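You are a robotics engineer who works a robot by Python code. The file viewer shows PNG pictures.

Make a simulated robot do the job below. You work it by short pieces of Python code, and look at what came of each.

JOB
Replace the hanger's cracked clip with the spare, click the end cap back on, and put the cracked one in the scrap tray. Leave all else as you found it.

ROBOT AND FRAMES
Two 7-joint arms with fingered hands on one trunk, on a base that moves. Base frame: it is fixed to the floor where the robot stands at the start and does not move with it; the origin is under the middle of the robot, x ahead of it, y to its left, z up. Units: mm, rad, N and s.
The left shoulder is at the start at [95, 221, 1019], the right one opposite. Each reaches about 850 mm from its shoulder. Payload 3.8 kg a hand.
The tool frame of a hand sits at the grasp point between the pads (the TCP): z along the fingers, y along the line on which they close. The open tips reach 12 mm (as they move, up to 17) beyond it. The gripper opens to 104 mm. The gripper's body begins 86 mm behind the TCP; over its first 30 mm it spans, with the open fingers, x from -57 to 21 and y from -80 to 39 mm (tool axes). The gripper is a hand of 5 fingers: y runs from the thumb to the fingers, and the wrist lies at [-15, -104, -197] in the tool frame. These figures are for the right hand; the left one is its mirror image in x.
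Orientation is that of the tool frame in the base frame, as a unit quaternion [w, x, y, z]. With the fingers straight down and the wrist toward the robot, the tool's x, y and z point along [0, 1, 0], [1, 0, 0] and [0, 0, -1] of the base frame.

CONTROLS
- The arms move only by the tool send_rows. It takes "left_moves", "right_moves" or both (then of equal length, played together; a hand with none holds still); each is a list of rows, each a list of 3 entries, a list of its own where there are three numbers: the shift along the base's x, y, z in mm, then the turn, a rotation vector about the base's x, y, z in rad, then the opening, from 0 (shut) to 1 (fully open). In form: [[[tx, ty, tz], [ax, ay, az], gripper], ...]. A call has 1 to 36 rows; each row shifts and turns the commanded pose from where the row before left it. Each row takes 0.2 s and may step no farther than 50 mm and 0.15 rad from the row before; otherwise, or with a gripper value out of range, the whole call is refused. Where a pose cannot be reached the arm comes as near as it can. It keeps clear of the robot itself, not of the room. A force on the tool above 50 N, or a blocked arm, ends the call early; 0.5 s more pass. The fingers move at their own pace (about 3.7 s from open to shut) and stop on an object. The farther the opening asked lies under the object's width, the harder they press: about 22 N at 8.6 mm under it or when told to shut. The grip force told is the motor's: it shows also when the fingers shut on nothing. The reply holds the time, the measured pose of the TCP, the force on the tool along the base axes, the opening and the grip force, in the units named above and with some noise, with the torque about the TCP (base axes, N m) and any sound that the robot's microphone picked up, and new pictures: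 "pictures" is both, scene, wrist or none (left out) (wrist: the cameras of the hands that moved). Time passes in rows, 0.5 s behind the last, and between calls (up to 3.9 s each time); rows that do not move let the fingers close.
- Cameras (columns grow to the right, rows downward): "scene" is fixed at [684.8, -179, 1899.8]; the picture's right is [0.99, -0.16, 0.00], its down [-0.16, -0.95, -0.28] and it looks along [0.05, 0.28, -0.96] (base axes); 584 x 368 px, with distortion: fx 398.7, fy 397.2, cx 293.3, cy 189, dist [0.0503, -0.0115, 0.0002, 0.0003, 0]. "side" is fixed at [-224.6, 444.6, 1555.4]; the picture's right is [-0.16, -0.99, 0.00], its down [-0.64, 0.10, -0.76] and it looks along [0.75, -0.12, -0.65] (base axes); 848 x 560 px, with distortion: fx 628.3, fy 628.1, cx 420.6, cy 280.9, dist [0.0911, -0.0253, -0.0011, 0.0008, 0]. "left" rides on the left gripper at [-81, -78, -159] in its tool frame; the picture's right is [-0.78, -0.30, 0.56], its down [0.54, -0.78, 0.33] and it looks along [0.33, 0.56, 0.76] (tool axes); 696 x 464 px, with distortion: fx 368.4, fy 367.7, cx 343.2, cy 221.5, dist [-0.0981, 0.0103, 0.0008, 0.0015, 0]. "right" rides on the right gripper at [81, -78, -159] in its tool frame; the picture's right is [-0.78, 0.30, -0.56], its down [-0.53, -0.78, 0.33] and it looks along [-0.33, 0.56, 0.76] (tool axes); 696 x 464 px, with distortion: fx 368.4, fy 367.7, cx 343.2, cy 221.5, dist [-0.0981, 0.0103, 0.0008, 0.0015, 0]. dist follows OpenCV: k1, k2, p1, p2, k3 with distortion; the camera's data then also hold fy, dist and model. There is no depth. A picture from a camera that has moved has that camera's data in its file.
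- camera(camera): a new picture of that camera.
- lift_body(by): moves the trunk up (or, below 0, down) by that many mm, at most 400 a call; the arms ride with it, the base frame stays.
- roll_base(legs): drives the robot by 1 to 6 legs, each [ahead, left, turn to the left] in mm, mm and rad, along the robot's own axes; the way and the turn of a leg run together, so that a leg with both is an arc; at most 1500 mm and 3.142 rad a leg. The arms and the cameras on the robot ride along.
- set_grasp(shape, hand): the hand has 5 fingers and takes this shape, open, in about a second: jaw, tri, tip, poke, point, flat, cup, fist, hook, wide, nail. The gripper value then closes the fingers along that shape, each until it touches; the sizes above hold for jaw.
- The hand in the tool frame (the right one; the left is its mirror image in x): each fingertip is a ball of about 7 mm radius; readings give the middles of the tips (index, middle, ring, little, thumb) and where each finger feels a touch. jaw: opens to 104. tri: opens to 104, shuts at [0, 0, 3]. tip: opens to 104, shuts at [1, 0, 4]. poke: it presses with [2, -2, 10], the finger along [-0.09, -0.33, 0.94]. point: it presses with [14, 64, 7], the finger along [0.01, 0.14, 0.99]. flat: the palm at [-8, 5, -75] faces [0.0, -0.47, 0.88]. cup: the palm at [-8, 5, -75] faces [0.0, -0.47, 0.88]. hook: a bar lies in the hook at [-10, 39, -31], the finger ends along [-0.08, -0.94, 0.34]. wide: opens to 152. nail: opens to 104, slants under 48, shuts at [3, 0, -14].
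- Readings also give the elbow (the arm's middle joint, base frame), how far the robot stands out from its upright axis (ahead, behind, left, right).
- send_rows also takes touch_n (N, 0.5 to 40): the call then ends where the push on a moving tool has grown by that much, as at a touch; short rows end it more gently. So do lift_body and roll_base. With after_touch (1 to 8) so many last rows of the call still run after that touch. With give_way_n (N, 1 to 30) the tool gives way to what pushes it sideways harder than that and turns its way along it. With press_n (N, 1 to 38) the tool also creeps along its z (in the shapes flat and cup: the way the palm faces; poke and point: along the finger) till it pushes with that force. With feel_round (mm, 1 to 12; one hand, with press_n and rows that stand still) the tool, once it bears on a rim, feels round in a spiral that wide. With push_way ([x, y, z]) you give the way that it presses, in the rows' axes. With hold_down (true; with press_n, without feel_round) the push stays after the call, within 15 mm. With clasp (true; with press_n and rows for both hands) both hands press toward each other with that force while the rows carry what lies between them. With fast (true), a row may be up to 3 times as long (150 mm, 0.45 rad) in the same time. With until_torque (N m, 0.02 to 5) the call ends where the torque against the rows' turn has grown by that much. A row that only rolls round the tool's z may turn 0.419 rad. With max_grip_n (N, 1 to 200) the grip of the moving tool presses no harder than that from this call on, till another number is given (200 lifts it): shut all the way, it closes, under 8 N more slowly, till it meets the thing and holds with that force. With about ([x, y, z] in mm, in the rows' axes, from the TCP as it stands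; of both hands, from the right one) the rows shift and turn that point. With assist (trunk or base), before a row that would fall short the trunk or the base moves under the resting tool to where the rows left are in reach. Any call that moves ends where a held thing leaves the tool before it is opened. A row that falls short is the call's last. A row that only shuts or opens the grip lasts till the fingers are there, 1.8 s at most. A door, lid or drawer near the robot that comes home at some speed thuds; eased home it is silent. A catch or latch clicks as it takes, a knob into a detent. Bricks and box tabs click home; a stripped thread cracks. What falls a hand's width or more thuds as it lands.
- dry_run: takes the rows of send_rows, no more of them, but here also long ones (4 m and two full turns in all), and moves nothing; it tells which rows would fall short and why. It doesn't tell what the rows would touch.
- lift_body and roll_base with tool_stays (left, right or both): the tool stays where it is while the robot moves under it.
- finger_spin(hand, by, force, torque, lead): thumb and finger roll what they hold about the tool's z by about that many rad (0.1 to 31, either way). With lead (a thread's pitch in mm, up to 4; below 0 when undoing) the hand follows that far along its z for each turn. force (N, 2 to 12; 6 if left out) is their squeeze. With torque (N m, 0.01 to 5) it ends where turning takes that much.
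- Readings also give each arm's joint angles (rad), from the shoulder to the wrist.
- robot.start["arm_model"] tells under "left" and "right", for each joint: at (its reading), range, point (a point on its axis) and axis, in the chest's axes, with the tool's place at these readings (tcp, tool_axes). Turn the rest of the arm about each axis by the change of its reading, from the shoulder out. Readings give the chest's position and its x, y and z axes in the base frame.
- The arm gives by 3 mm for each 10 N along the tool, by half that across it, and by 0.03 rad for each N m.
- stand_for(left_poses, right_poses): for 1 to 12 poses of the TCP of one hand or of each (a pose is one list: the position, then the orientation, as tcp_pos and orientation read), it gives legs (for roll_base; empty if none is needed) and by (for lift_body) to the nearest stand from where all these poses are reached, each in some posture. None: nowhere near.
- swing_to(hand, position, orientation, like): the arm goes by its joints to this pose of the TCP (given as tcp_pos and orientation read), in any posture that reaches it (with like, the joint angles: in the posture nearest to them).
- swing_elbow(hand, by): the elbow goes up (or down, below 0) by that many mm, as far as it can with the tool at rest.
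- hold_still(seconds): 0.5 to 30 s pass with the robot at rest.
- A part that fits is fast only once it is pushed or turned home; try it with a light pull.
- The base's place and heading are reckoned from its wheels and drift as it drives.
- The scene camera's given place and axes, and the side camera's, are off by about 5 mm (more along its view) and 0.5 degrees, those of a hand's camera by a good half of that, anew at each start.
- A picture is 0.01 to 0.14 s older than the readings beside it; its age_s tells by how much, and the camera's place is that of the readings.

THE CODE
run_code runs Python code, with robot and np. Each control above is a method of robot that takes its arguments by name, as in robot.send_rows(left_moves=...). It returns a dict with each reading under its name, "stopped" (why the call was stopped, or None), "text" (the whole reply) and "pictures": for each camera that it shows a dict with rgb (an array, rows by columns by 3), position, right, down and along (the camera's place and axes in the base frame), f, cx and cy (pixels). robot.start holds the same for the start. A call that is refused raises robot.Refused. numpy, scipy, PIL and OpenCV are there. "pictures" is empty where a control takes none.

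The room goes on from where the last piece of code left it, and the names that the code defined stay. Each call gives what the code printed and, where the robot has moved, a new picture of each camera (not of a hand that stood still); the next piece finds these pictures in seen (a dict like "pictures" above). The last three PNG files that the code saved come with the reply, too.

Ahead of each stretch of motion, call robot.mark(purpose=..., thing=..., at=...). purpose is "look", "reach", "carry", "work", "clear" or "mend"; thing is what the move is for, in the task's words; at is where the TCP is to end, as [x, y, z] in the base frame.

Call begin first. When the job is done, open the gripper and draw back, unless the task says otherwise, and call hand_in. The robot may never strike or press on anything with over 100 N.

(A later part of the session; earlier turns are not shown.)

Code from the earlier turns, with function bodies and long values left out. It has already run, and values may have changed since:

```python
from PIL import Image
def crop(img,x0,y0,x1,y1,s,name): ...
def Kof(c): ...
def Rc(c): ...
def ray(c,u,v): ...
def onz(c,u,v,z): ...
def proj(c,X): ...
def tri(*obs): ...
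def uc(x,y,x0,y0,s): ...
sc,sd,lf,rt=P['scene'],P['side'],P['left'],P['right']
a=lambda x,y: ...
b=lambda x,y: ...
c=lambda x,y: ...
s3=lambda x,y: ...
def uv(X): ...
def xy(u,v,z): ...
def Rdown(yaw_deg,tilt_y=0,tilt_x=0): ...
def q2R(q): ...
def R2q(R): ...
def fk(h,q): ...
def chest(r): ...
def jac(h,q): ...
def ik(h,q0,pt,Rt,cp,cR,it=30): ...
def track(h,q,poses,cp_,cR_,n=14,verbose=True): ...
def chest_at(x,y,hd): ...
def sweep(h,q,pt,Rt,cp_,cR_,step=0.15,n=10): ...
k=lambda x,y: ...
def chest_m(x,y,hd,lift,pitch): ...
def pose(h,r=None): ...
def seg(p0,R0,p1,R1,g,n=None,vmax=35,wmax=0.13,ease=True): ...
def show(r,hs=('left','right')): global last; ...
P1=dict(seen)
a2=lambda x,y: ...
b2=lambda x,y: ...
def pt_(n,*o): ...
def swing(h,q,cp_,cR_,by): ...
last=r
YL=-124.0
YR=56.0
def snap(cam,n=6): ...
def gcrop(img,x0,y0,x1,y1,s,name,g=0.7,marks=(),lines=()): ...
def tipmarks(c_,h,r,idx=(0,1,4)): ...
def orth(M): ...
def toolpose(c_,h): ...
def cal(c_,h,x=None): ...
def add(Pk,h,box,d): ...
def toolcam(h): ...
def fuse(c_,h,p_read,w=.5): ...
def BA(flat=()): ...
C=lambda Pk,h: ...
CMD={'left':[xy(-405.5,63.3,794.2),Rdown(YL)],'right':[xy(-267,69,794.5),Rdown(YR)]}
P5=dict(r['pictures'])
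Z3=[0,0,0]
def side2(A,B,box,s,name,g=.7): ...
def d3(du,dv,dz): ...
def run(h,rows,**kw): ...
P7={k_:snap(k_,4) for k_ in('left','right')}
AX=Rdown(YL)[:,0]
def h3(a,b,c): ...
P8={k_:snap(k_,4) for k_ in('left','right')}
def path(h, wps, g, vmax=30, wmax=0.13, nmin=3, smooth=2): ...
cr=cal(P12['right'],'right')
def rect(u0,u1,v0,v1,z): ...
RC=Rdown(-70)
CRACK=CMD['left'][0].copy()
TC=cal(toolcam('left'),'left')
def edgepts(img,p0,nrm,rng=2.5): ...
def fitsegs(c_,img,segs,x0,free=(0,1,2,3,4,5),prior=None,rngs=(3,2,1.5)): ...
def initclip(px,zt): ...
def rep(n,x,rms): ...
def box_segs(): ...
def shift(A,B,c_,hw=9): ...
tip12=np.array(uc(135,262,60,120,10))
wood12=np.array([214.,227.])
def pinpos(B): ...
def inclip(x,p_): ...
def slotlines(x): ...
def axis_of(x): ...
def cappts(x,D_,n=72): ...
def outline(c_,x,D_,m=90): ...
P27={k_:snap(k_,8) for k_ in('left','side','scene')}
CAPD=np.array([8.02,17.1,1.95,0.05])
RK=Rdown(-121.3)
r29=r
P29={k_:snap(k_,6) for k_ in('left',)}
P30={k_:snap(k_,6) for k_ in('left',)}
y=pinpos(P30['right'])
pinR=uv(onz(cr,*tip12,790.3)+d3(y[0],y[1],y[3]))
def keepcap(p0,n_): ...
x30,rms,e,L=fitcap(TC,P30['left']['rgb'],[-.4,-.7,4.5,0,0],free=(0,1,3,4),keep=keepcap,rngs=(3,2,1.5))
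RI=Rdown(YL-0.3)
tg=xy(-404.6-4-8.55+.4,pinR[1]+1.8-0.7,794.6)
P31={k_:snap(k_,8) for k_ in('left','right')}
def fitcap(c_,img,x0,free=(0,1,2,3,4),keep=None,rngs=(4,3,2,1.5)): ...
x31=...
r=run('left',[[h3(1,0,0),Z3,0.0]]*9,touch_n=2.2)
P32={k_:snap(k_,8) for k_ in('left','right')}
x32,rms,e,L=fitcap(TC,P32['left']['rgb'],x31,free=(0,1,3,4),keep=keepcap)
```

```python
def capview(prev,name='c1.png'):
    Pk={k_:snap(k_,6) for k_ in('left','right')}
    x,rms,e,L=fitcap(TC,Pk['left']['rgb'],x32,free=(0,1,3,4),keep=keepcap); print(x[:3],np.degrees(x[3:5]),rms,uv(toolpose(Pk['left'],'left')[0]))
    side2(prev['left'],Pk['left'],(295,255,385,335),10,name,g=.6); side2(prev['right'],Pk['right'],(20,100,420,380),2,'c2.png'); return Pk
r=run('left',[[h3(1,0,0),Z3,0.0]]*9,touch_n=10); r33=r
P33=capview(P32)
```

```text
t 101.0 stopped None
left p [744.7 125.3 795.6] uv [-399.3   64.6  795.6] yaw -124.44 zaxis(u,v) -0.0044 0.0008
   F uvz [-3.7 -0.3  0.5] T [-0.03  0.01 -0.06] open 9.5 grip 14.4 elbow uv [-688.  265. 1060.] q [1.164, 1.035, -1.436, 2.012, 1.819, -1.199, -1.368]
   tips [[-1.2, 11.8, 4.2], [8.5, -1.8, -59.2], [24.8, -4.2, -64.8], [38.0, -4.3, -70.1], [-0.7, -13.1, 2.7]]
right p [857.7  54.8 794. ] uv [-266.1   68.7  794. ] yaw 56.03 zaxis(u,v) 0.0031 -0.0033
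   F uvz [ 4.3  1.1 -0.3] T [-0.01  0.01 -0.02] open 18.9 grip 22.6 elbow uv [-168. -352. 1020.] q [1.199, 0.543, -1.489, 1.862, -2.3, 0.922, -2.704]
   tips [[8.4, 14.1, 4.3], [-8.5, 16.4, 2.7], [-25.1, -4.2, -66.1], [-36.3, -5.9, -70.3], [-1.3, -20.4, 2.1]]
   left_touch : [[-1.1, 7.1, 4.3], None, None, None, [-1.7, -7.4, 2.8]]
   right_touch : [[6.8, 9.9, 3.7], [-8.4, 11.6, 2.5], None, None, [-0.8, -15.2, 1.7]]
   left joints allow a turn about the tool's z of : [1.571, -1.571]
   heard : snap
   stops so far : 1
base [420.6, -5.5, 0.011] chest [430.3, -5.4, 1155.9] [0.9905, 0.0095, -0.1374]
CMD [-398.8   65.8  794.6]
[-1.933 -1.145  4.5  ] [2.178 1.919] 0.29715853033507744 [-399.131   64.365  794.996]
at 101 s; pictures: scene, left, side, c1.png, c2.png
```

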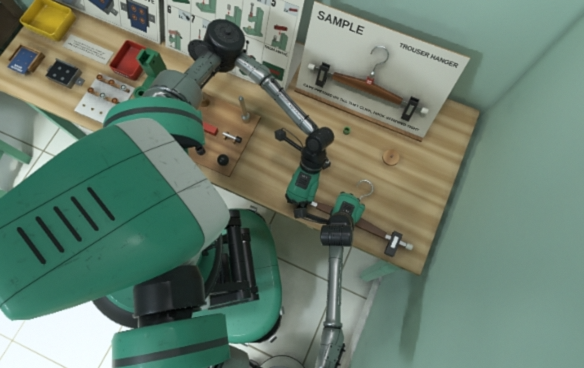

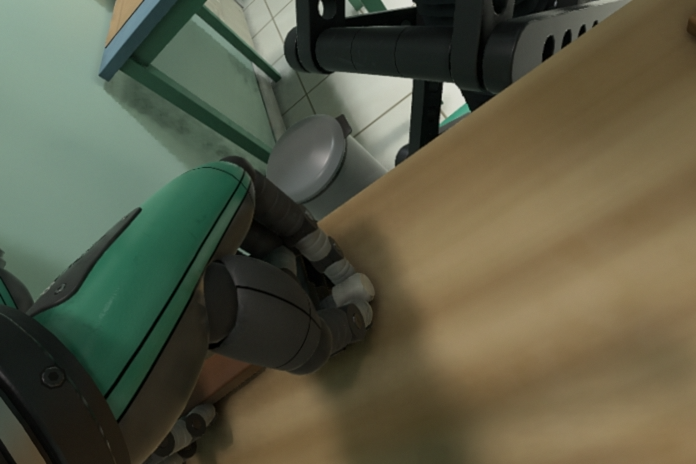

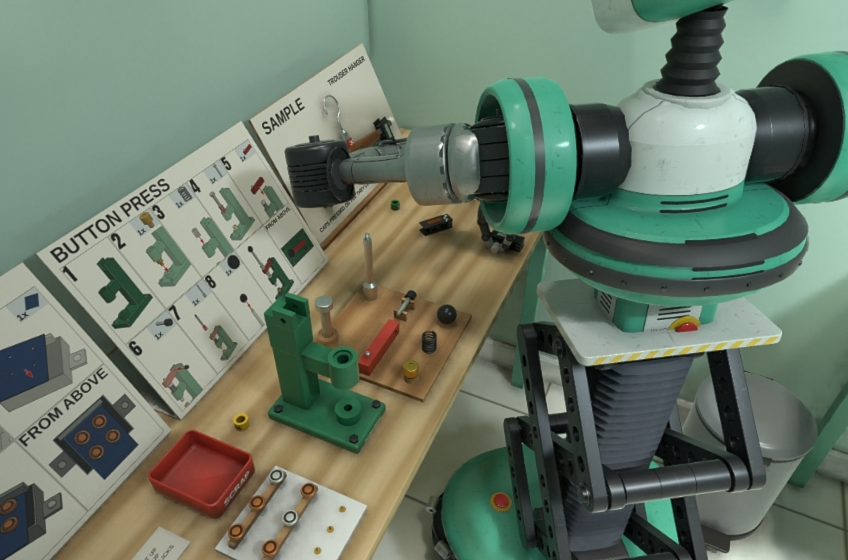

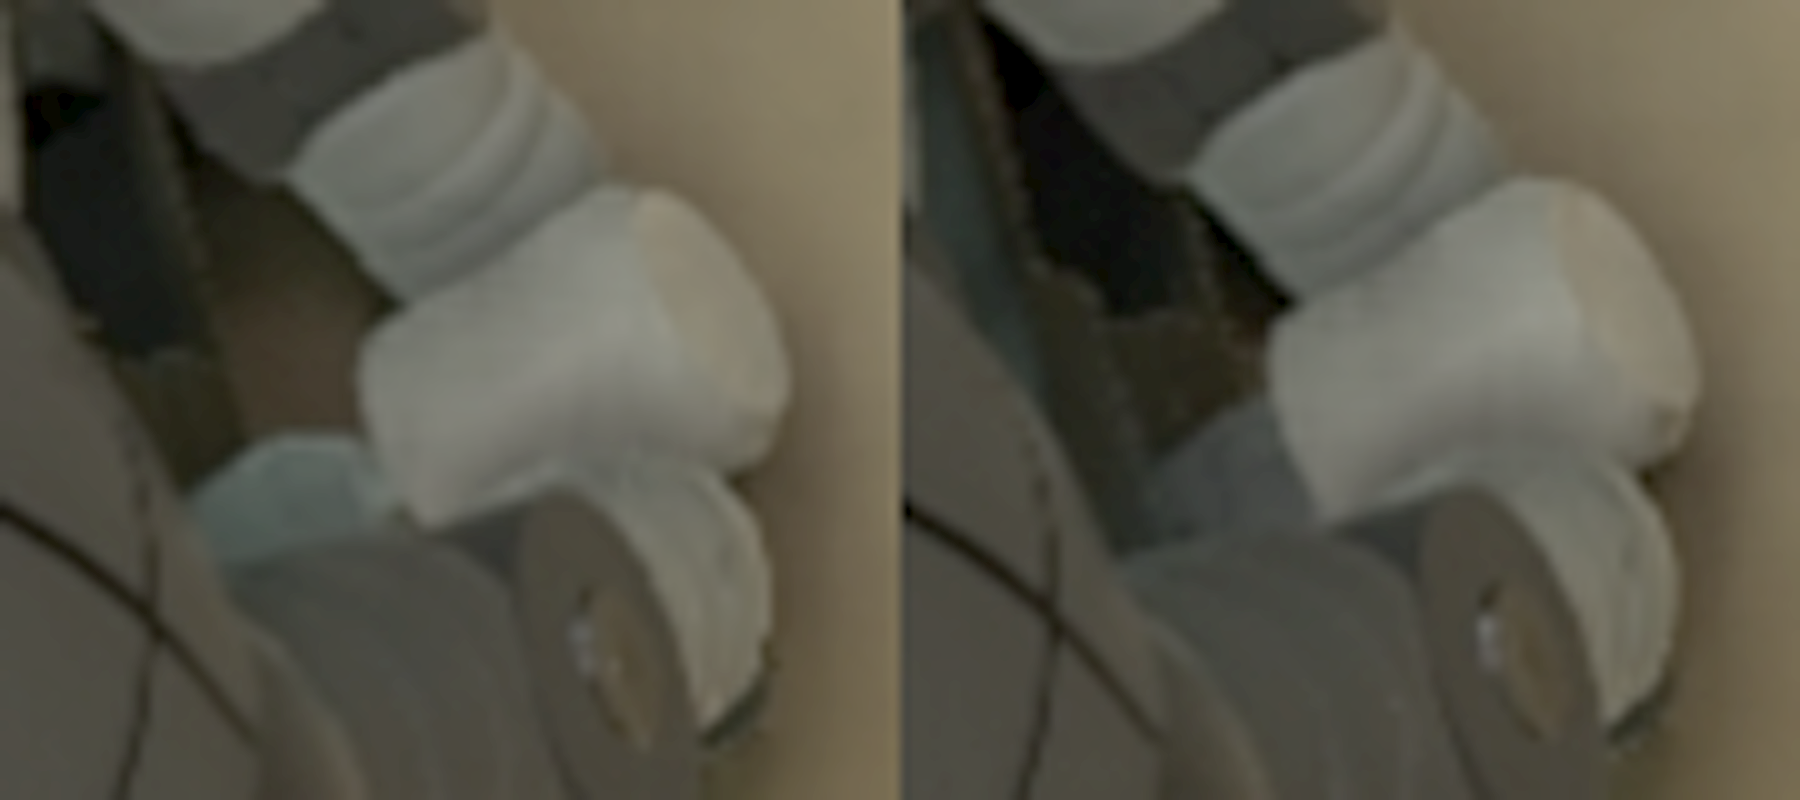

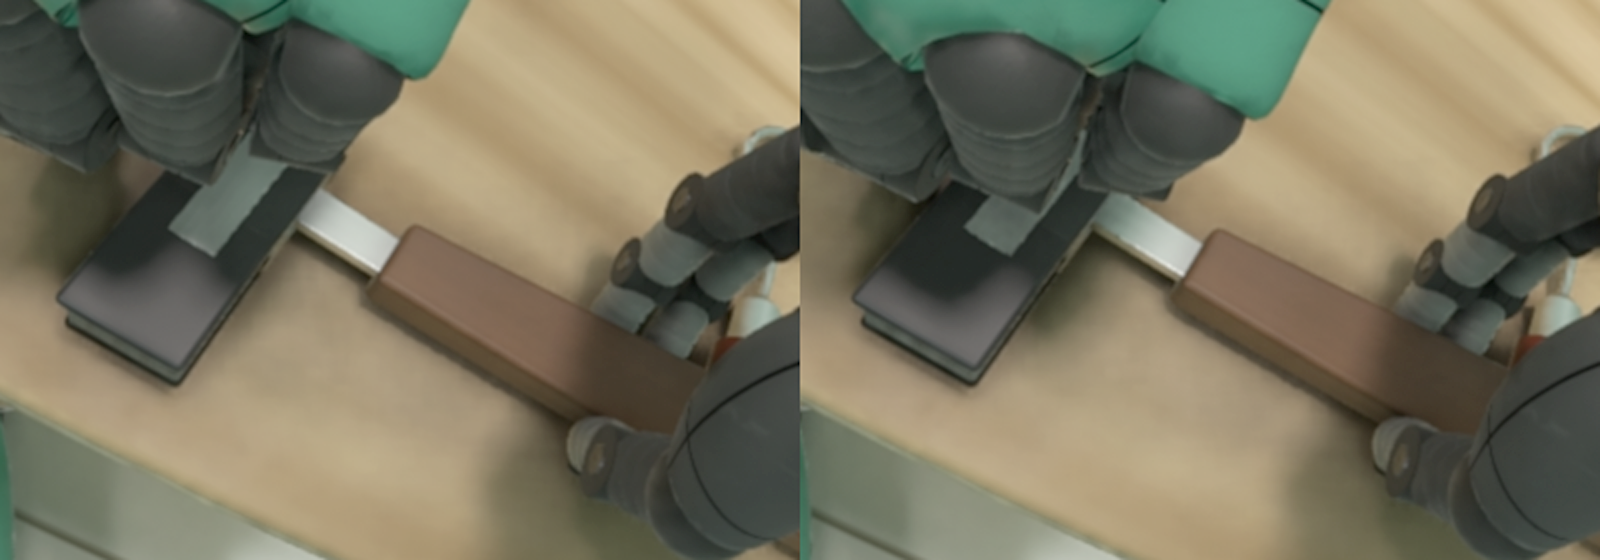

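```python
r=run('left',[[h3(-1.5,0,0),Z3,0.0]]*5+[[Z3,Z3,0.0]]*3); r34=r
P34=capview(P33)
```

```text
t 102.7 stopped None
left p [741.3 128.7 795.2] uv [-404.    65.6  795.2] yaw -124.33 zaxis(u,v) -0.0025 0.0013
   F uvz [2.7 0.  0.9] T [ 0.   -0.02 -0.01] open 9.6 grip 14.0 elbow uv [-693.  270. 1067.] q [1.157, 1.056, -1.435, 2.033, 1.815, -1.19, -1.37]
   tips [[-1.2, 11.8, 4.2], [8.5, -1.8, -59.2], [24.8, -4.2, -64.8], [38.0, -4.3, -70.1], [0.2, -12.7, 3.4]]
right p [855.5  56.7 795.2] uv [-269.    69.   795.2] yaw 56.28 zaxis(u,v) -0.0008 -0.0044
   F uvz [-2.6 -1.1 -0.8] T [-0.03 -0.01  0.04] open 18.8 grip 22.2 elbow uv [-168. -352. 1020.] q [1.197, 0.541, -1.489, 1.866, -2.299, 0.922, -2.704]
   tips [[8.4, 14.1, 4.3], [-8.5, 16.4, 2.7], [-25.1, -4.2, -66.1], [-36.3, -5.9, -70.3], [0.0, -20.2, 2.1]]
   left_mean force : [2.83, -1.22, 0.99]
   left_touch : [[-0.6, 6.4, 3.6], None, None, None, [-1.1, -8.2, 3.3]]
   right_mean force : [-2.39, 0.85, -0.17]
   right_touch : [[8.1, 9.6, 3.7], [-7.4, 11.9, 3.3], None, None, [0.5, -15.7, 2.8]]
   left joints allow a turn about the tool's z of : [1.571, -1.571]
   stops so far : 1
base [420.6, -5.5, 0.011] chest [430.4, -5.5, 1155.9] [0.9905, 0.0096, -0.1374]
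CMD [-406.3   65.8  794.6]
[-0.639 -1.172  4.5  ] [0.911 1.868] 0.26189733170506224 [-405.2     64.772  795.247]
at 103 s; pictures: scene, left, side, c1.png, c2.png
```

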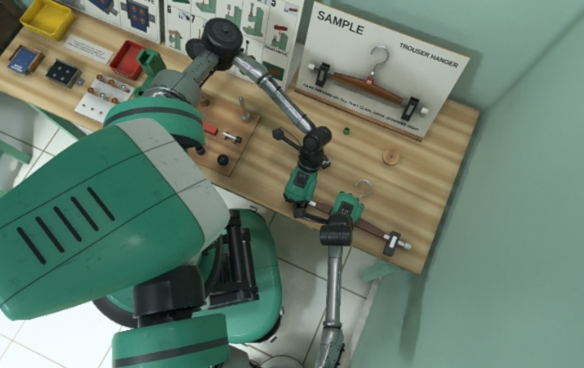

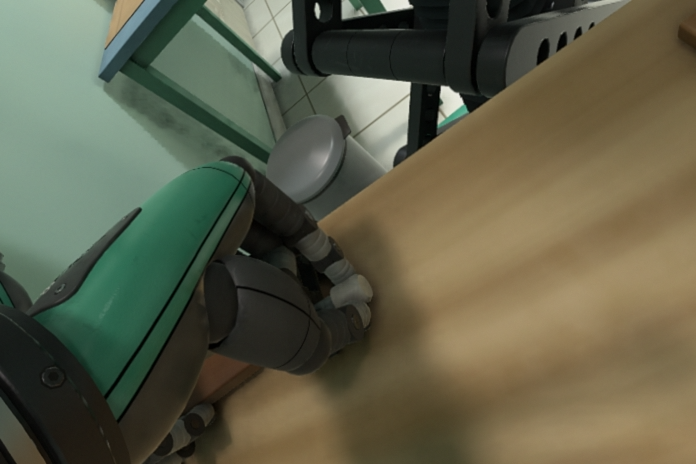

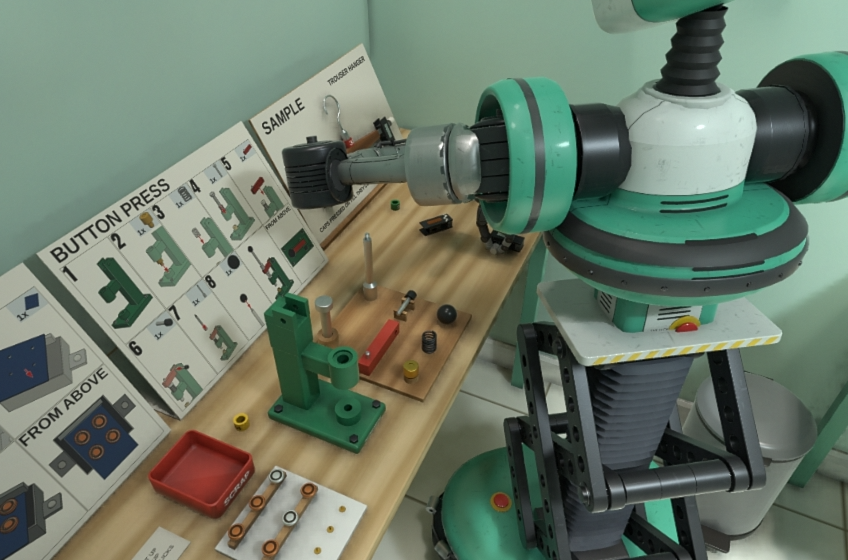

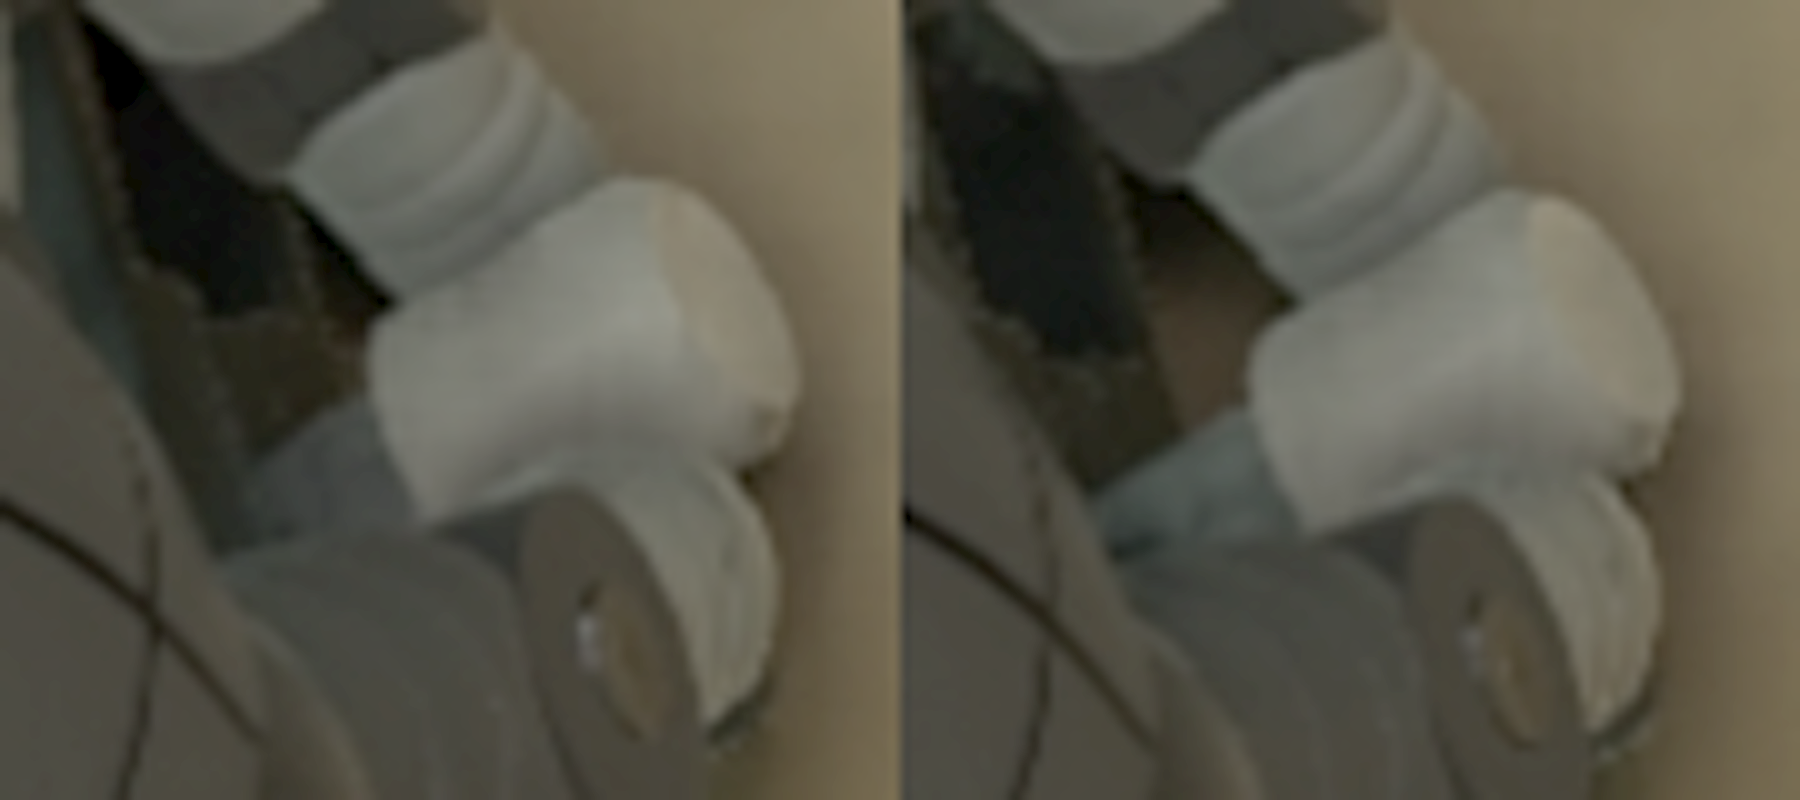

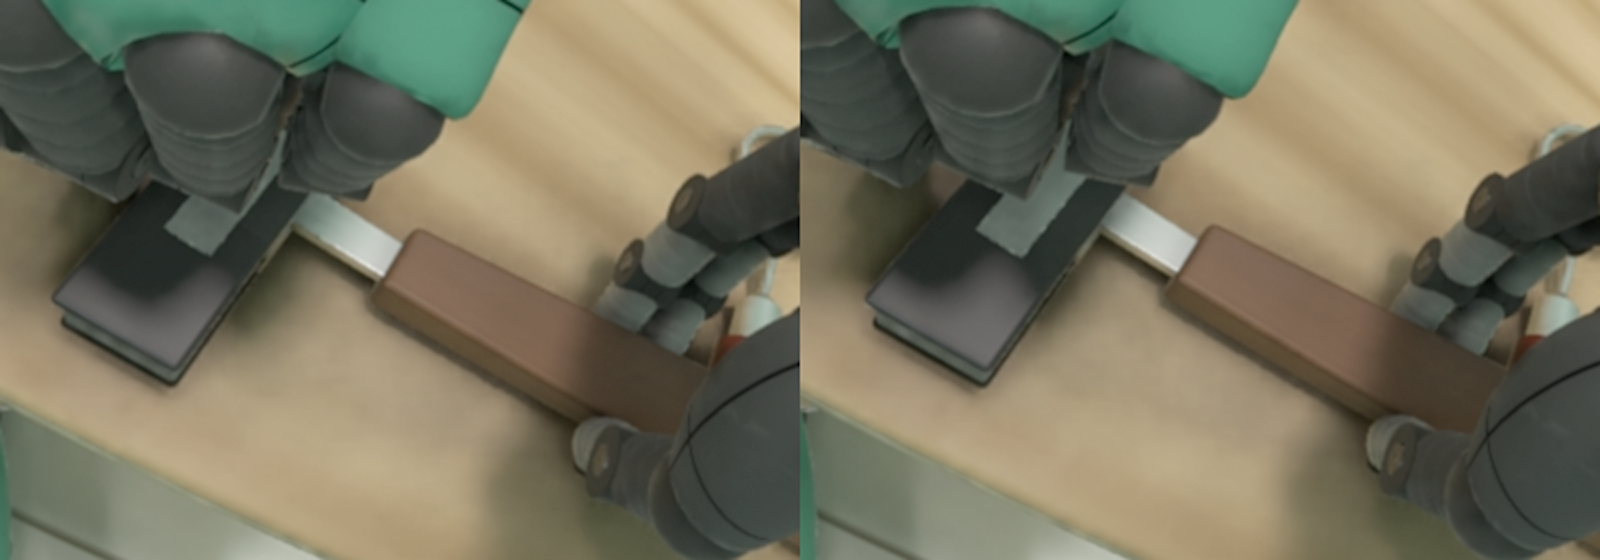

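```python
gcrop(P1['scene']['rgb'],95,25,195,135,10,'c1.png',g=.9)
gcrop(P27['side']['rgb'],130,280,400,530,4,'c2.png',g=.9)
for n,wp in dict(A=[('over',xy(-400,180,840),Rdown(-155)),('clip',xy(-382,206,797),Rdown(-160)),('up',xy(-420,200,980),Rdown(-150)),('m1',xy(-620,190,1040),Rdown(-122)),('m2',xy(-800,190,1045),Rdown(-100)),('m3',xy(-980,210,1040),Rdown(-85)),('ov',xy(-1070,245,960),Rdown(-80)),('in',xy(-1070,245,800),Rdown(-80))]).items():
    track('left',last['left_joint angles'],wp,*chest(last))
    rows=[];p_,R_=CMD['left']
    for _,p1,R1 in wp: rows+=seg(p_,R_,p1,R1,0.3,n=1); p_,R_=p1,R1
    print(robot.dry_run(left_moves=rows)['text'])
```

```text
l over    err 0/0 q [ 1.32  0.97 -1.39  1.69  1.92 -1.72 -1.99] elbow uv [-659.  271. 1083.] umax -659 zmin 1067
 l clip    err 0/0 q [ 1.29  0.85 -1.44  1.47  1.84 -1.74 -2.18] elbow uv [-629.  263. 1068.] umax -629 zmin 1068
 l up      err 0/0 q [ 1.52  1.09 -1.26  1.77  2.15 -1.93 -1.8 ] elbow uv [-686.  279. 1129.] umax -634 zmin 1073
 l m1      err 0/0 q [ 1.57  1.96 -1.18  2.23  2.43 -1.88 -1.68] elbow uv [-907.  171. 1174.] umax -703 zmin 1131
 l m2      err 27/27 q [ 1.46  2.52 -1.26  2.09  2.4  -1.97 -2.02] elbow uv [-964.   26. 1214.] umax -917 zmin 1175
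 l m3      err 43/59 q [ 1.    2.52 -1.61  1.35  2.5  -1.97 -2.75] elbow uv [-928.   52. 1294.] umax -926 zmin 1219
 l ov      err 0/39 q [ 1.1   2.37 -1.9   1.04  2.49 -1.85 -2.97] elbow uv [-939.   80. 1251.] umax -912 zmin 1251
 l in      err 0/0 q [ 1.63  2.23 -2.27  0.86  2.27 -1.7  -2.97] elbow uv [-952.   97. 1144.] umax -941 zmin 1144
left hand would fall short: row 5, 6, 7, 8 (row 5: joint 2, 6 at its end (1 is at the shoulder); short by 23.0 mm and 0.052 rad; another posture of the arm reaches the last pose; with assist the robot looks for a place from which the rows are in reach)
left fingertips at the last pose, as now bent (base frame): [[288.0, 635.0, 797.0], [295.0, 649.0, 860.0], [311.0, 654.0, 866.0], [323.0, 657.0, 871.0], [285.0, 659.0, 798.0]]
at 103 s; pictures: scene, side, c1.png, c2.png
```

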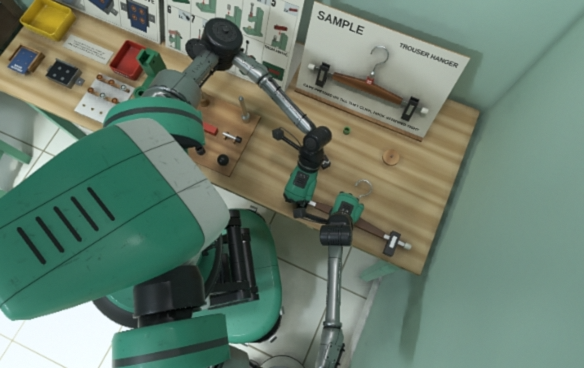

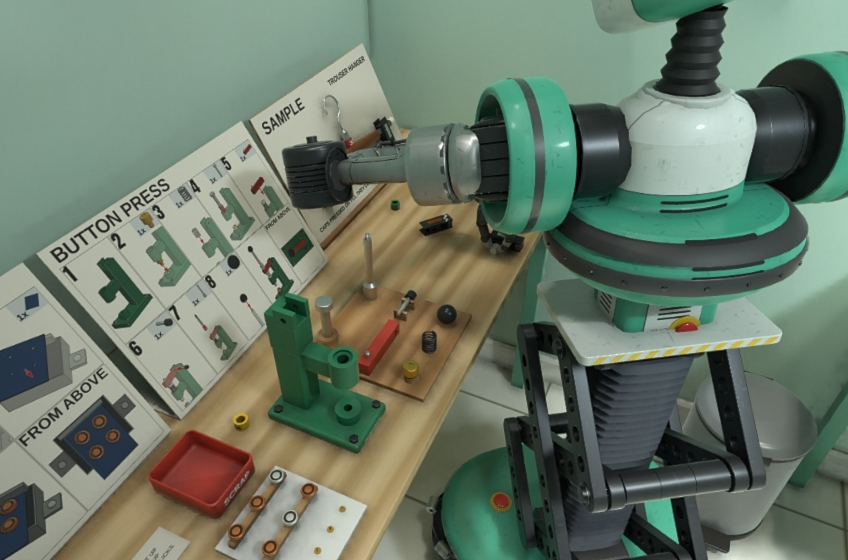

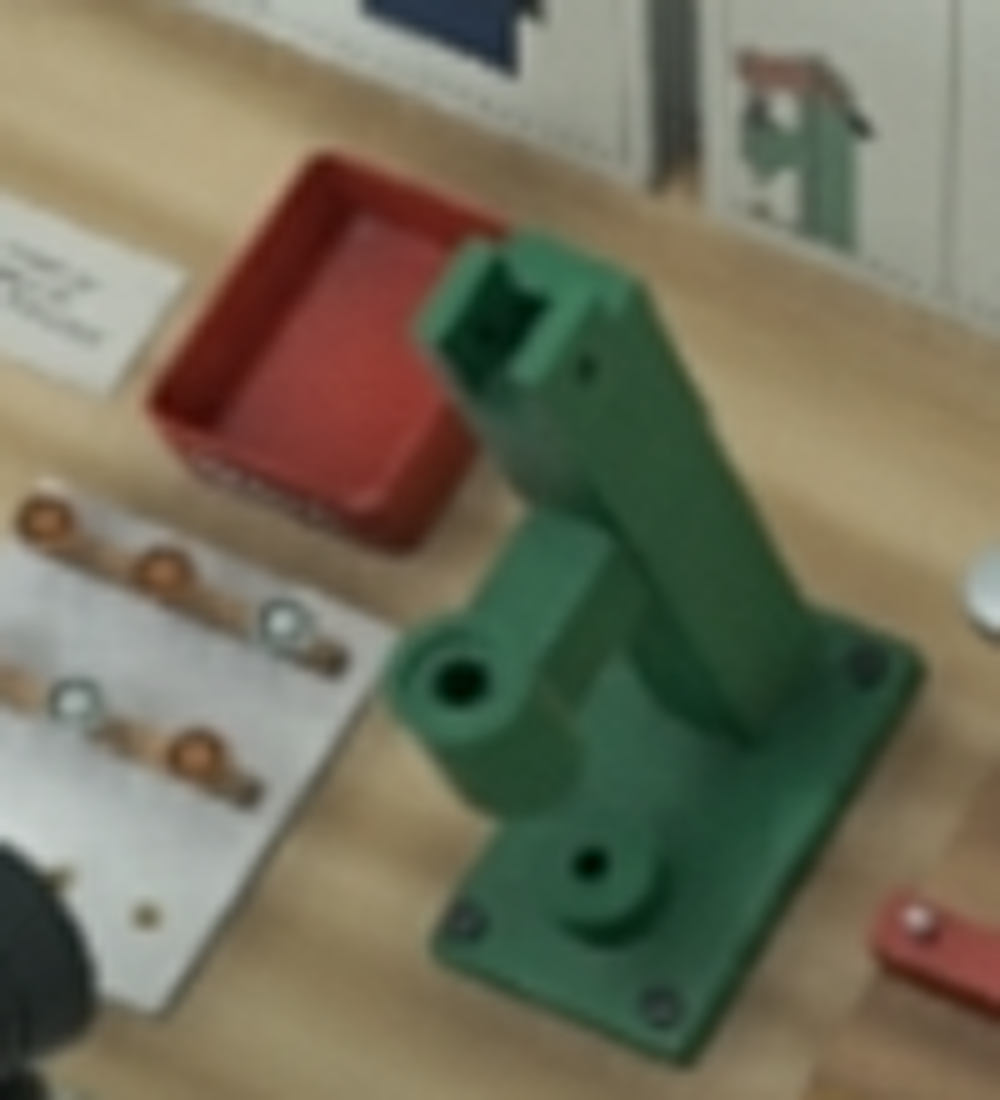

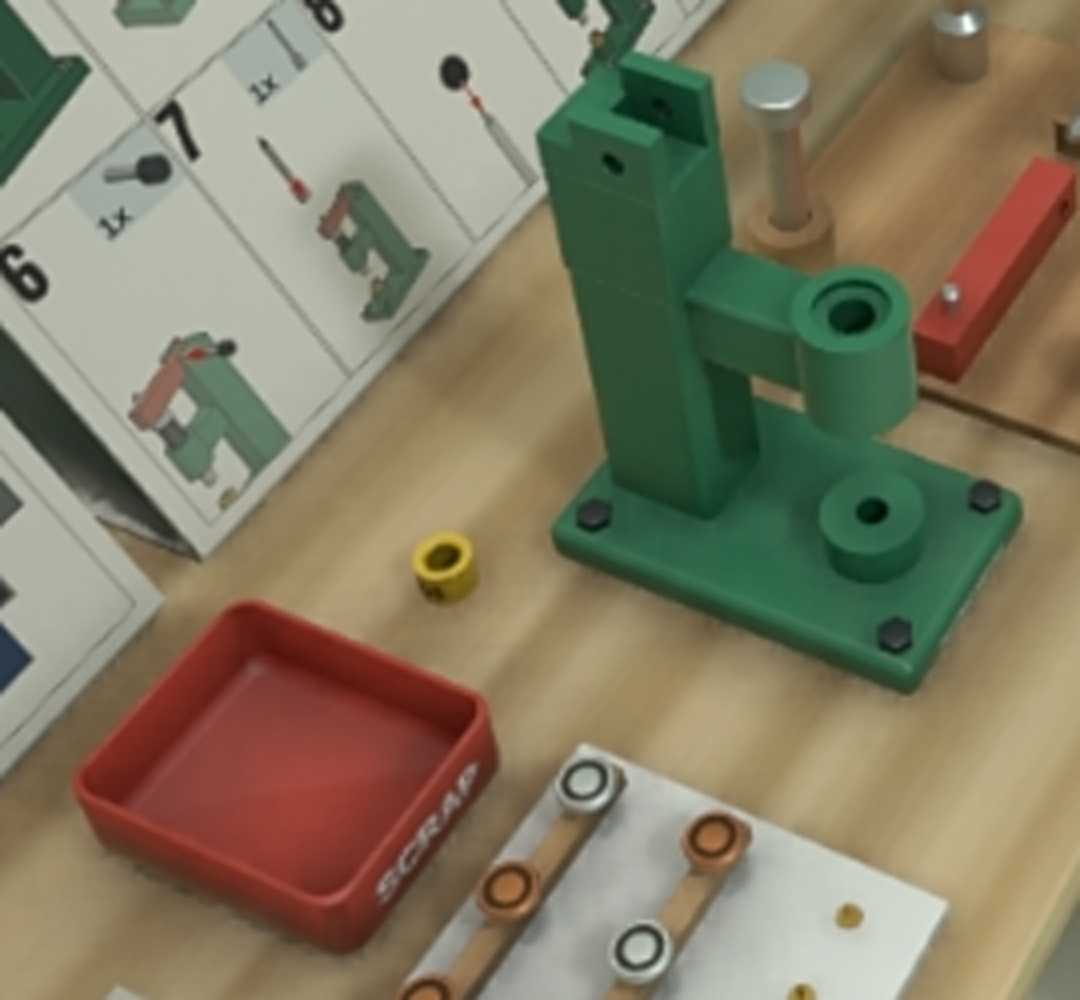

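```python
k1=lambda x,y:(sc,*uc(x,y,95,25,10)); k2=lambda x,y:(sd,*uc(x,y,130,280,4))
for n,(pa,pb) in dict(backleft=((320,152),(76,787)),frontleft=((148,410),(332,901)),frontright=((372,505),(487,703)),head=((460,682),(850,306)),top=((520,300),(625,100))).items():
    t=tri(k1(*pa),k2(*pb)); print(n,np.round(t[0]),np.round(uv(t[0])),t[1])
print('backright',uv(onz(*k2(243,602),812)),'side others',[np.round(uv(onz(*k2(*p_),812))) for p_ in[(76,787),(332,901),(487,703)]])
RG=Rdown(20); G=CRACK+RC@np.array([2.0,-12.3+7,0]); G[2]=797.5
Lw=[(xy(-412,68,815),RI),(xy(-418,130,842),Rdown(-100)),(xy(-398,195,845),Rdown(-40)),(G+[0,0,30],RG)]
Rw=[(xy(-267,67,825),Rdown(YR)),(xy(-245,-25,900),Rdown(40))]
ql=track('left',last['left_joint angles'],[('w',*w) for w in Lw]+[('G',G,RG),('up',G+[0,0,70],RG)],*chest(last)); track('right',last['right_joint angles'],[('w',*w) for w in Rw],*chest(last))
robot.mark(purpose="clear",thing="end cap and hanger",at=xy(-412,68,815).tolist())
r=robot.send_rows(left_moves=[[h3(2.5,0,0),Z3,0.0],[Z3,Z3,42/104]],right_moves=[[[0,0,-.8],Z3,0.0],[Z3,Z3,50/104]]); show(r); r35=r
CMD['left'][0]=CMD['left'][0]+2.5*AX; CMD['right'][0]=CMD['right'][0]-[0,0,.8]
P35={k_:snap(k_,4) for k_ in('left','right')}
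side2(P5['left'],P35['left'],(295,235,395,365),7,'c1.png')
```

```text
backleft [302. 715. 813.] [-1095.   309.   813.] [7.0, 7.0]
frontleft [245. 629. 813.] [-1095.   207.   813.] [7.0, 7.0]
frontright [310. 585. 813.] [-1016.   206.   813.] [6.8, 6.8]
head [369. 450. 923.] [-892.  126.  923.] [7.1, 7.1]
top [412. 517. 989.] [-893.  206.  989.] [6.0, 6.0]
backright [-1014.677   318.116   812.   ] side others [array([-1094.,   318.,   812.]), array([-1094.,   215.,   812.]), array([-1014.,   215.,   812.])]
 l w       err 0/0 q [ 1.18  1.1  -1.41  2.08  1.85 -1.22 -1.36] elbow uv [-705.  269. 1075.] umax -695 zmin 1066
 l w       err 0/0 q [ 1.18  1.34 -1.35  2.12  1.92 -1.06 -1.18] elbow uv [-767.  264. 1109.] umax -709 zmin 1077
 l w       err 0/0 q [ 1.16  1.54 -1.38  2.28  1.26 -0.66  0.09] elbow uv [-815.  247. 1135.] umax -772 zmin 1112
 l w       err 0/0 q [ 1.09  1.27 -1.39  2.35  0.5  -1.36  1.56] elbow uv [-753.  264. 1089.] umax -753 zmin 1089
 l G       err 0/0 q [ 1.05  1.24 -1.43  2.3   0.42 -1.32  1.6 ] elbow uv [-748.  263. 1079.] umax -748 zmin 1079
 l up      err 0/0 q [ 1.16  1.3  -1.33  2.4   0.62 -1.42  1.52] elbow uv [-757.  265. 1102.] umax -749 zmin 1080
 r w       err 0/0 q [ 1.24  0.56 -1.46  1.91 -2.25  0.97 -2.7 ] elbow uv [-163. -354. 1035.] umax -163 zmin 1024
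 r w       err 0/0 q [ 1.28  0.88 -1.33  2.31 -2.27  1.19 -2.38] elbow uv [-156. -441. 1070.] umax -155 zmin 1037
t 104.8 stopped None
left p [742.  126.2 795.2] uv [-402.    63.9  795.2] yaw -124.44 zaxis(u,v) -0.0025 0.0014
   F uvz [ 0.5 -0.7  0.4] T [ 0.02 -0.01 -0.03] open 39.8 grip 0.1 elbow uv [-695.  267. 1062.] q [1.157, 1.049, -1.435, 2.026, 1.813, -1.192, -1.368]
   tips [[-0.5, 28.0, 3.5], [8.6, -4.3, -47.6], [24.5, -7.1, -55.4], [37.0, -7.9, -62.2], [0.2, -29.5, 3.9]]
right p [858.2  57.8 793.2] uv [-267.4   71.5  793.2] yaw 56.17 zaxis(u,v) 0.0006 -0.0019
   F uvz [-0.   0.6 -0.7] T [-0.02 -0.02 -0.03] open 49.9 grip 0.1 elbow uv [-167. -352. 1023.] q [1.196, 0.541, -1.491, 1.864, -2.304, 0.922, -2.7]
   tips [[8.5, 31.4, 4.8], [-7.5, 31.8, 3.5], [-25.4, -6.8, -56.1], [-36.0, -9.0, -61.4], [0.3, -33.2, 3.1]]
   left joints allow a turn about the tool's z of : [1.571, -1.571]
   right joints allow a turn about the tool's z of : [1.745, -0.175]
   stops so far : 1
base [420.6, -5.5, 0.011] chest [430.3, -5.4, 1155.9] [0.9905, 0.0095, -0.1374]
at 105 s; pictures: scene, right, left, side, c1.png
```

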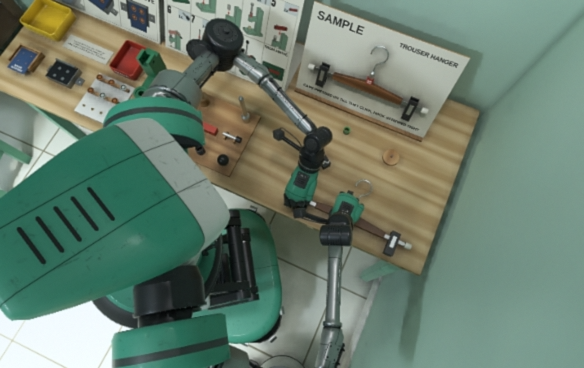

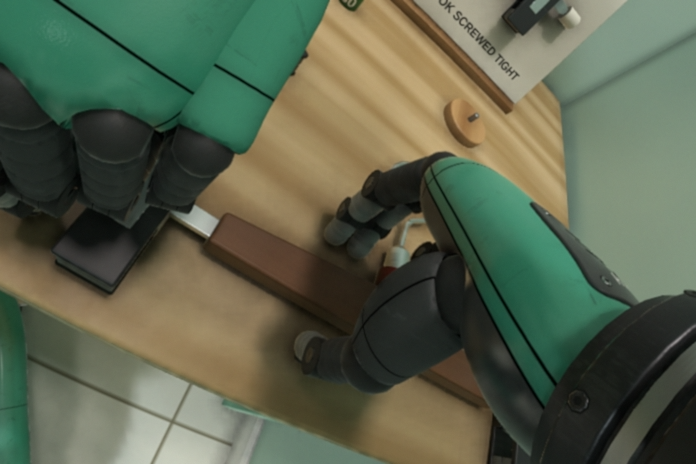

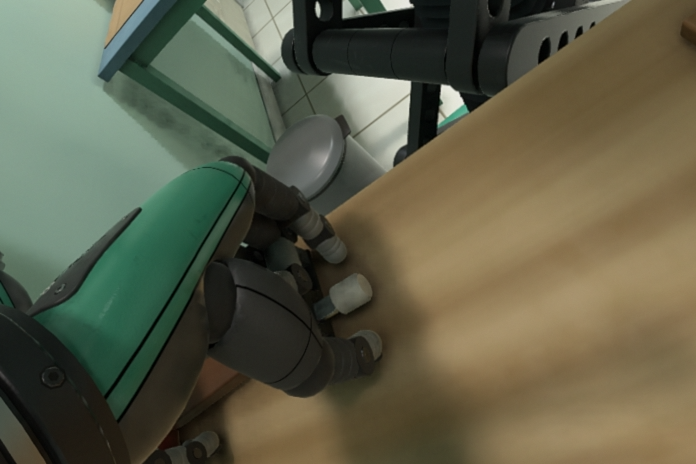

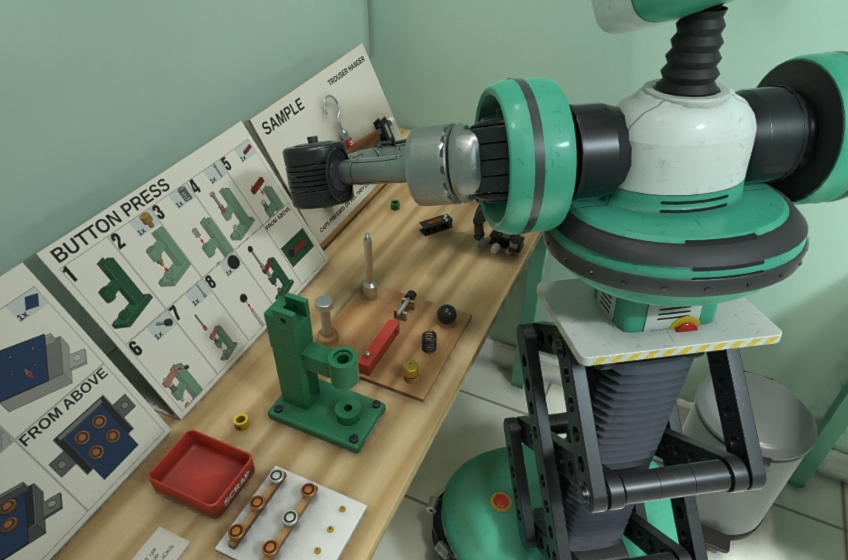

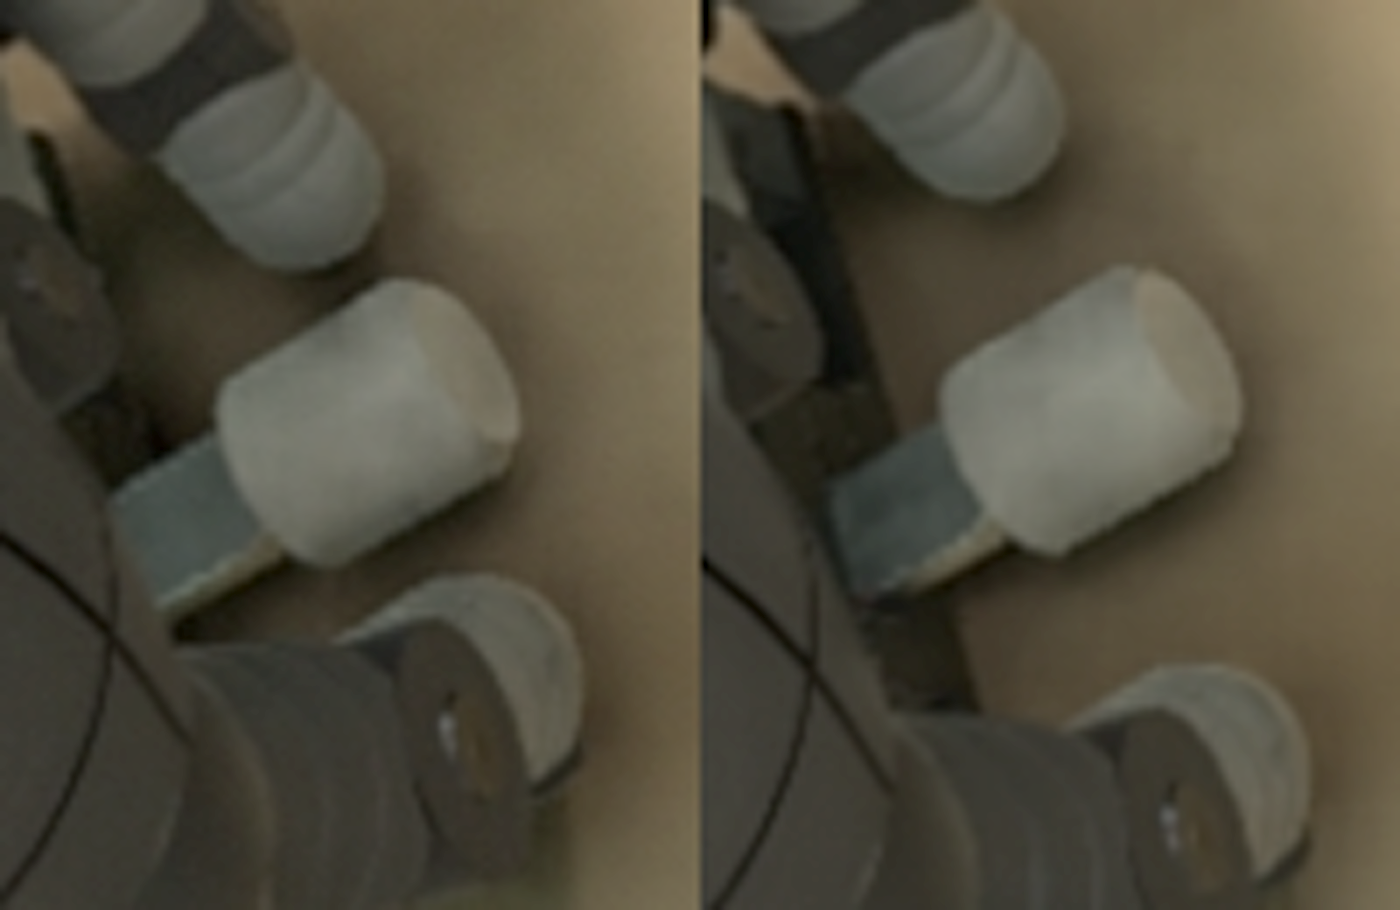

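```python
Lw[0]=(xy(-406,66,818),RI)
Lr=path('left',Lw,44/104,vmax=22,wmax=.14); Rr=path('right',Rw,50/104,vmax=22)
for k_ in range(3,len(Rr)): Rr[k_][2]=1.0
Rr+=[[Z3,Z3,1.0]]*(len(Lr)-len(Rr))
t=robot.dry_run(left_moves=Lr,right_moves=Rr)['text'].split('\n')[0]; print(t,len(Lr))
if 'every row' in t:
    robot.mark(purpose="reach",thing="cracked clip",at=G.tolist())
    r=robot.send_rows(left_moves=Lr,right_moves=Rr); show(r); r36=r
    CMD['left']=[Lw[-1][0].copy(),RG]; CMD['right']=list(Rw[-1])
    P36={k_:snap(k_,6) for k_ in('left','right')}
    gcrop(P36['left']['rgb'],270,220,470,420,5,'c1.png')
    px=proj(P36['right'],xy(-375,60,795))[0].astype(int); print(px)
    gcrop(P36['right']['rgb'],max(0,px[0]-70),max(0,px[1]-60),px[0]+70,px[1]+60,8,'c2.png')
```

```text
every row is in reach 21
t 109.4 stopped None
left p [837.8 234.9 827.6] uv [-382.6  207.5  827.6] yaw 20.36 zaxis(u,v) 0.0040 -0.0001
   F uvz [-0.3 -0.4  0.3] T [0. 0. 0.] open 41.6 grip 0.0 elbow uv [-749.  266. 1087.] q [1.082, 1.264, -1.377, 2.354, 0.496, -1.374, 1.571]
   tips [[0.1, 29.7, 4.0], [8.6, -4.3, -47.6], [24.8, -6.8, -54.7], [37.0, -7.9, -62.2], [-0.4, -30.1, 2.6]]
right p [822.6 -35.1 898.9] uv [-245.5  -25.6  898.9] yaw 39.84 zaxis(u,v) 0.0000 0.0000
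   F uvz [ 0.6 -0.1 -0.7] T [-0.01 -0.03  0.  ] open 97.8 grip 0.0 elbow uv [-158. -442. 1070.] q [1.283, 0.881, -1.339, 2.313, -2.269, 1.187, -2.379]
   tips [[8.9, 53.9, 3.9], [-9.2, 58.7, 3.7], [-25.4, -6.8, -56.1], [-36.0, -9.0, -61.4], [-0.3, -59.0, 2.0]]
   left joints allow a turn about the tool's z of : [4.363, -1.571]
   right joints allow a turn about the tool's z of : [5.585, -0.349]
   stops so far : 1
base [420.6, -5.5, 0.011] chest [430.2, -5.4, 1156.2] [0.9905, 0.0096, -0.1371]
[111 156]
at 110 s; pictures: scene, right, left, side, c1.png, c2.png
```

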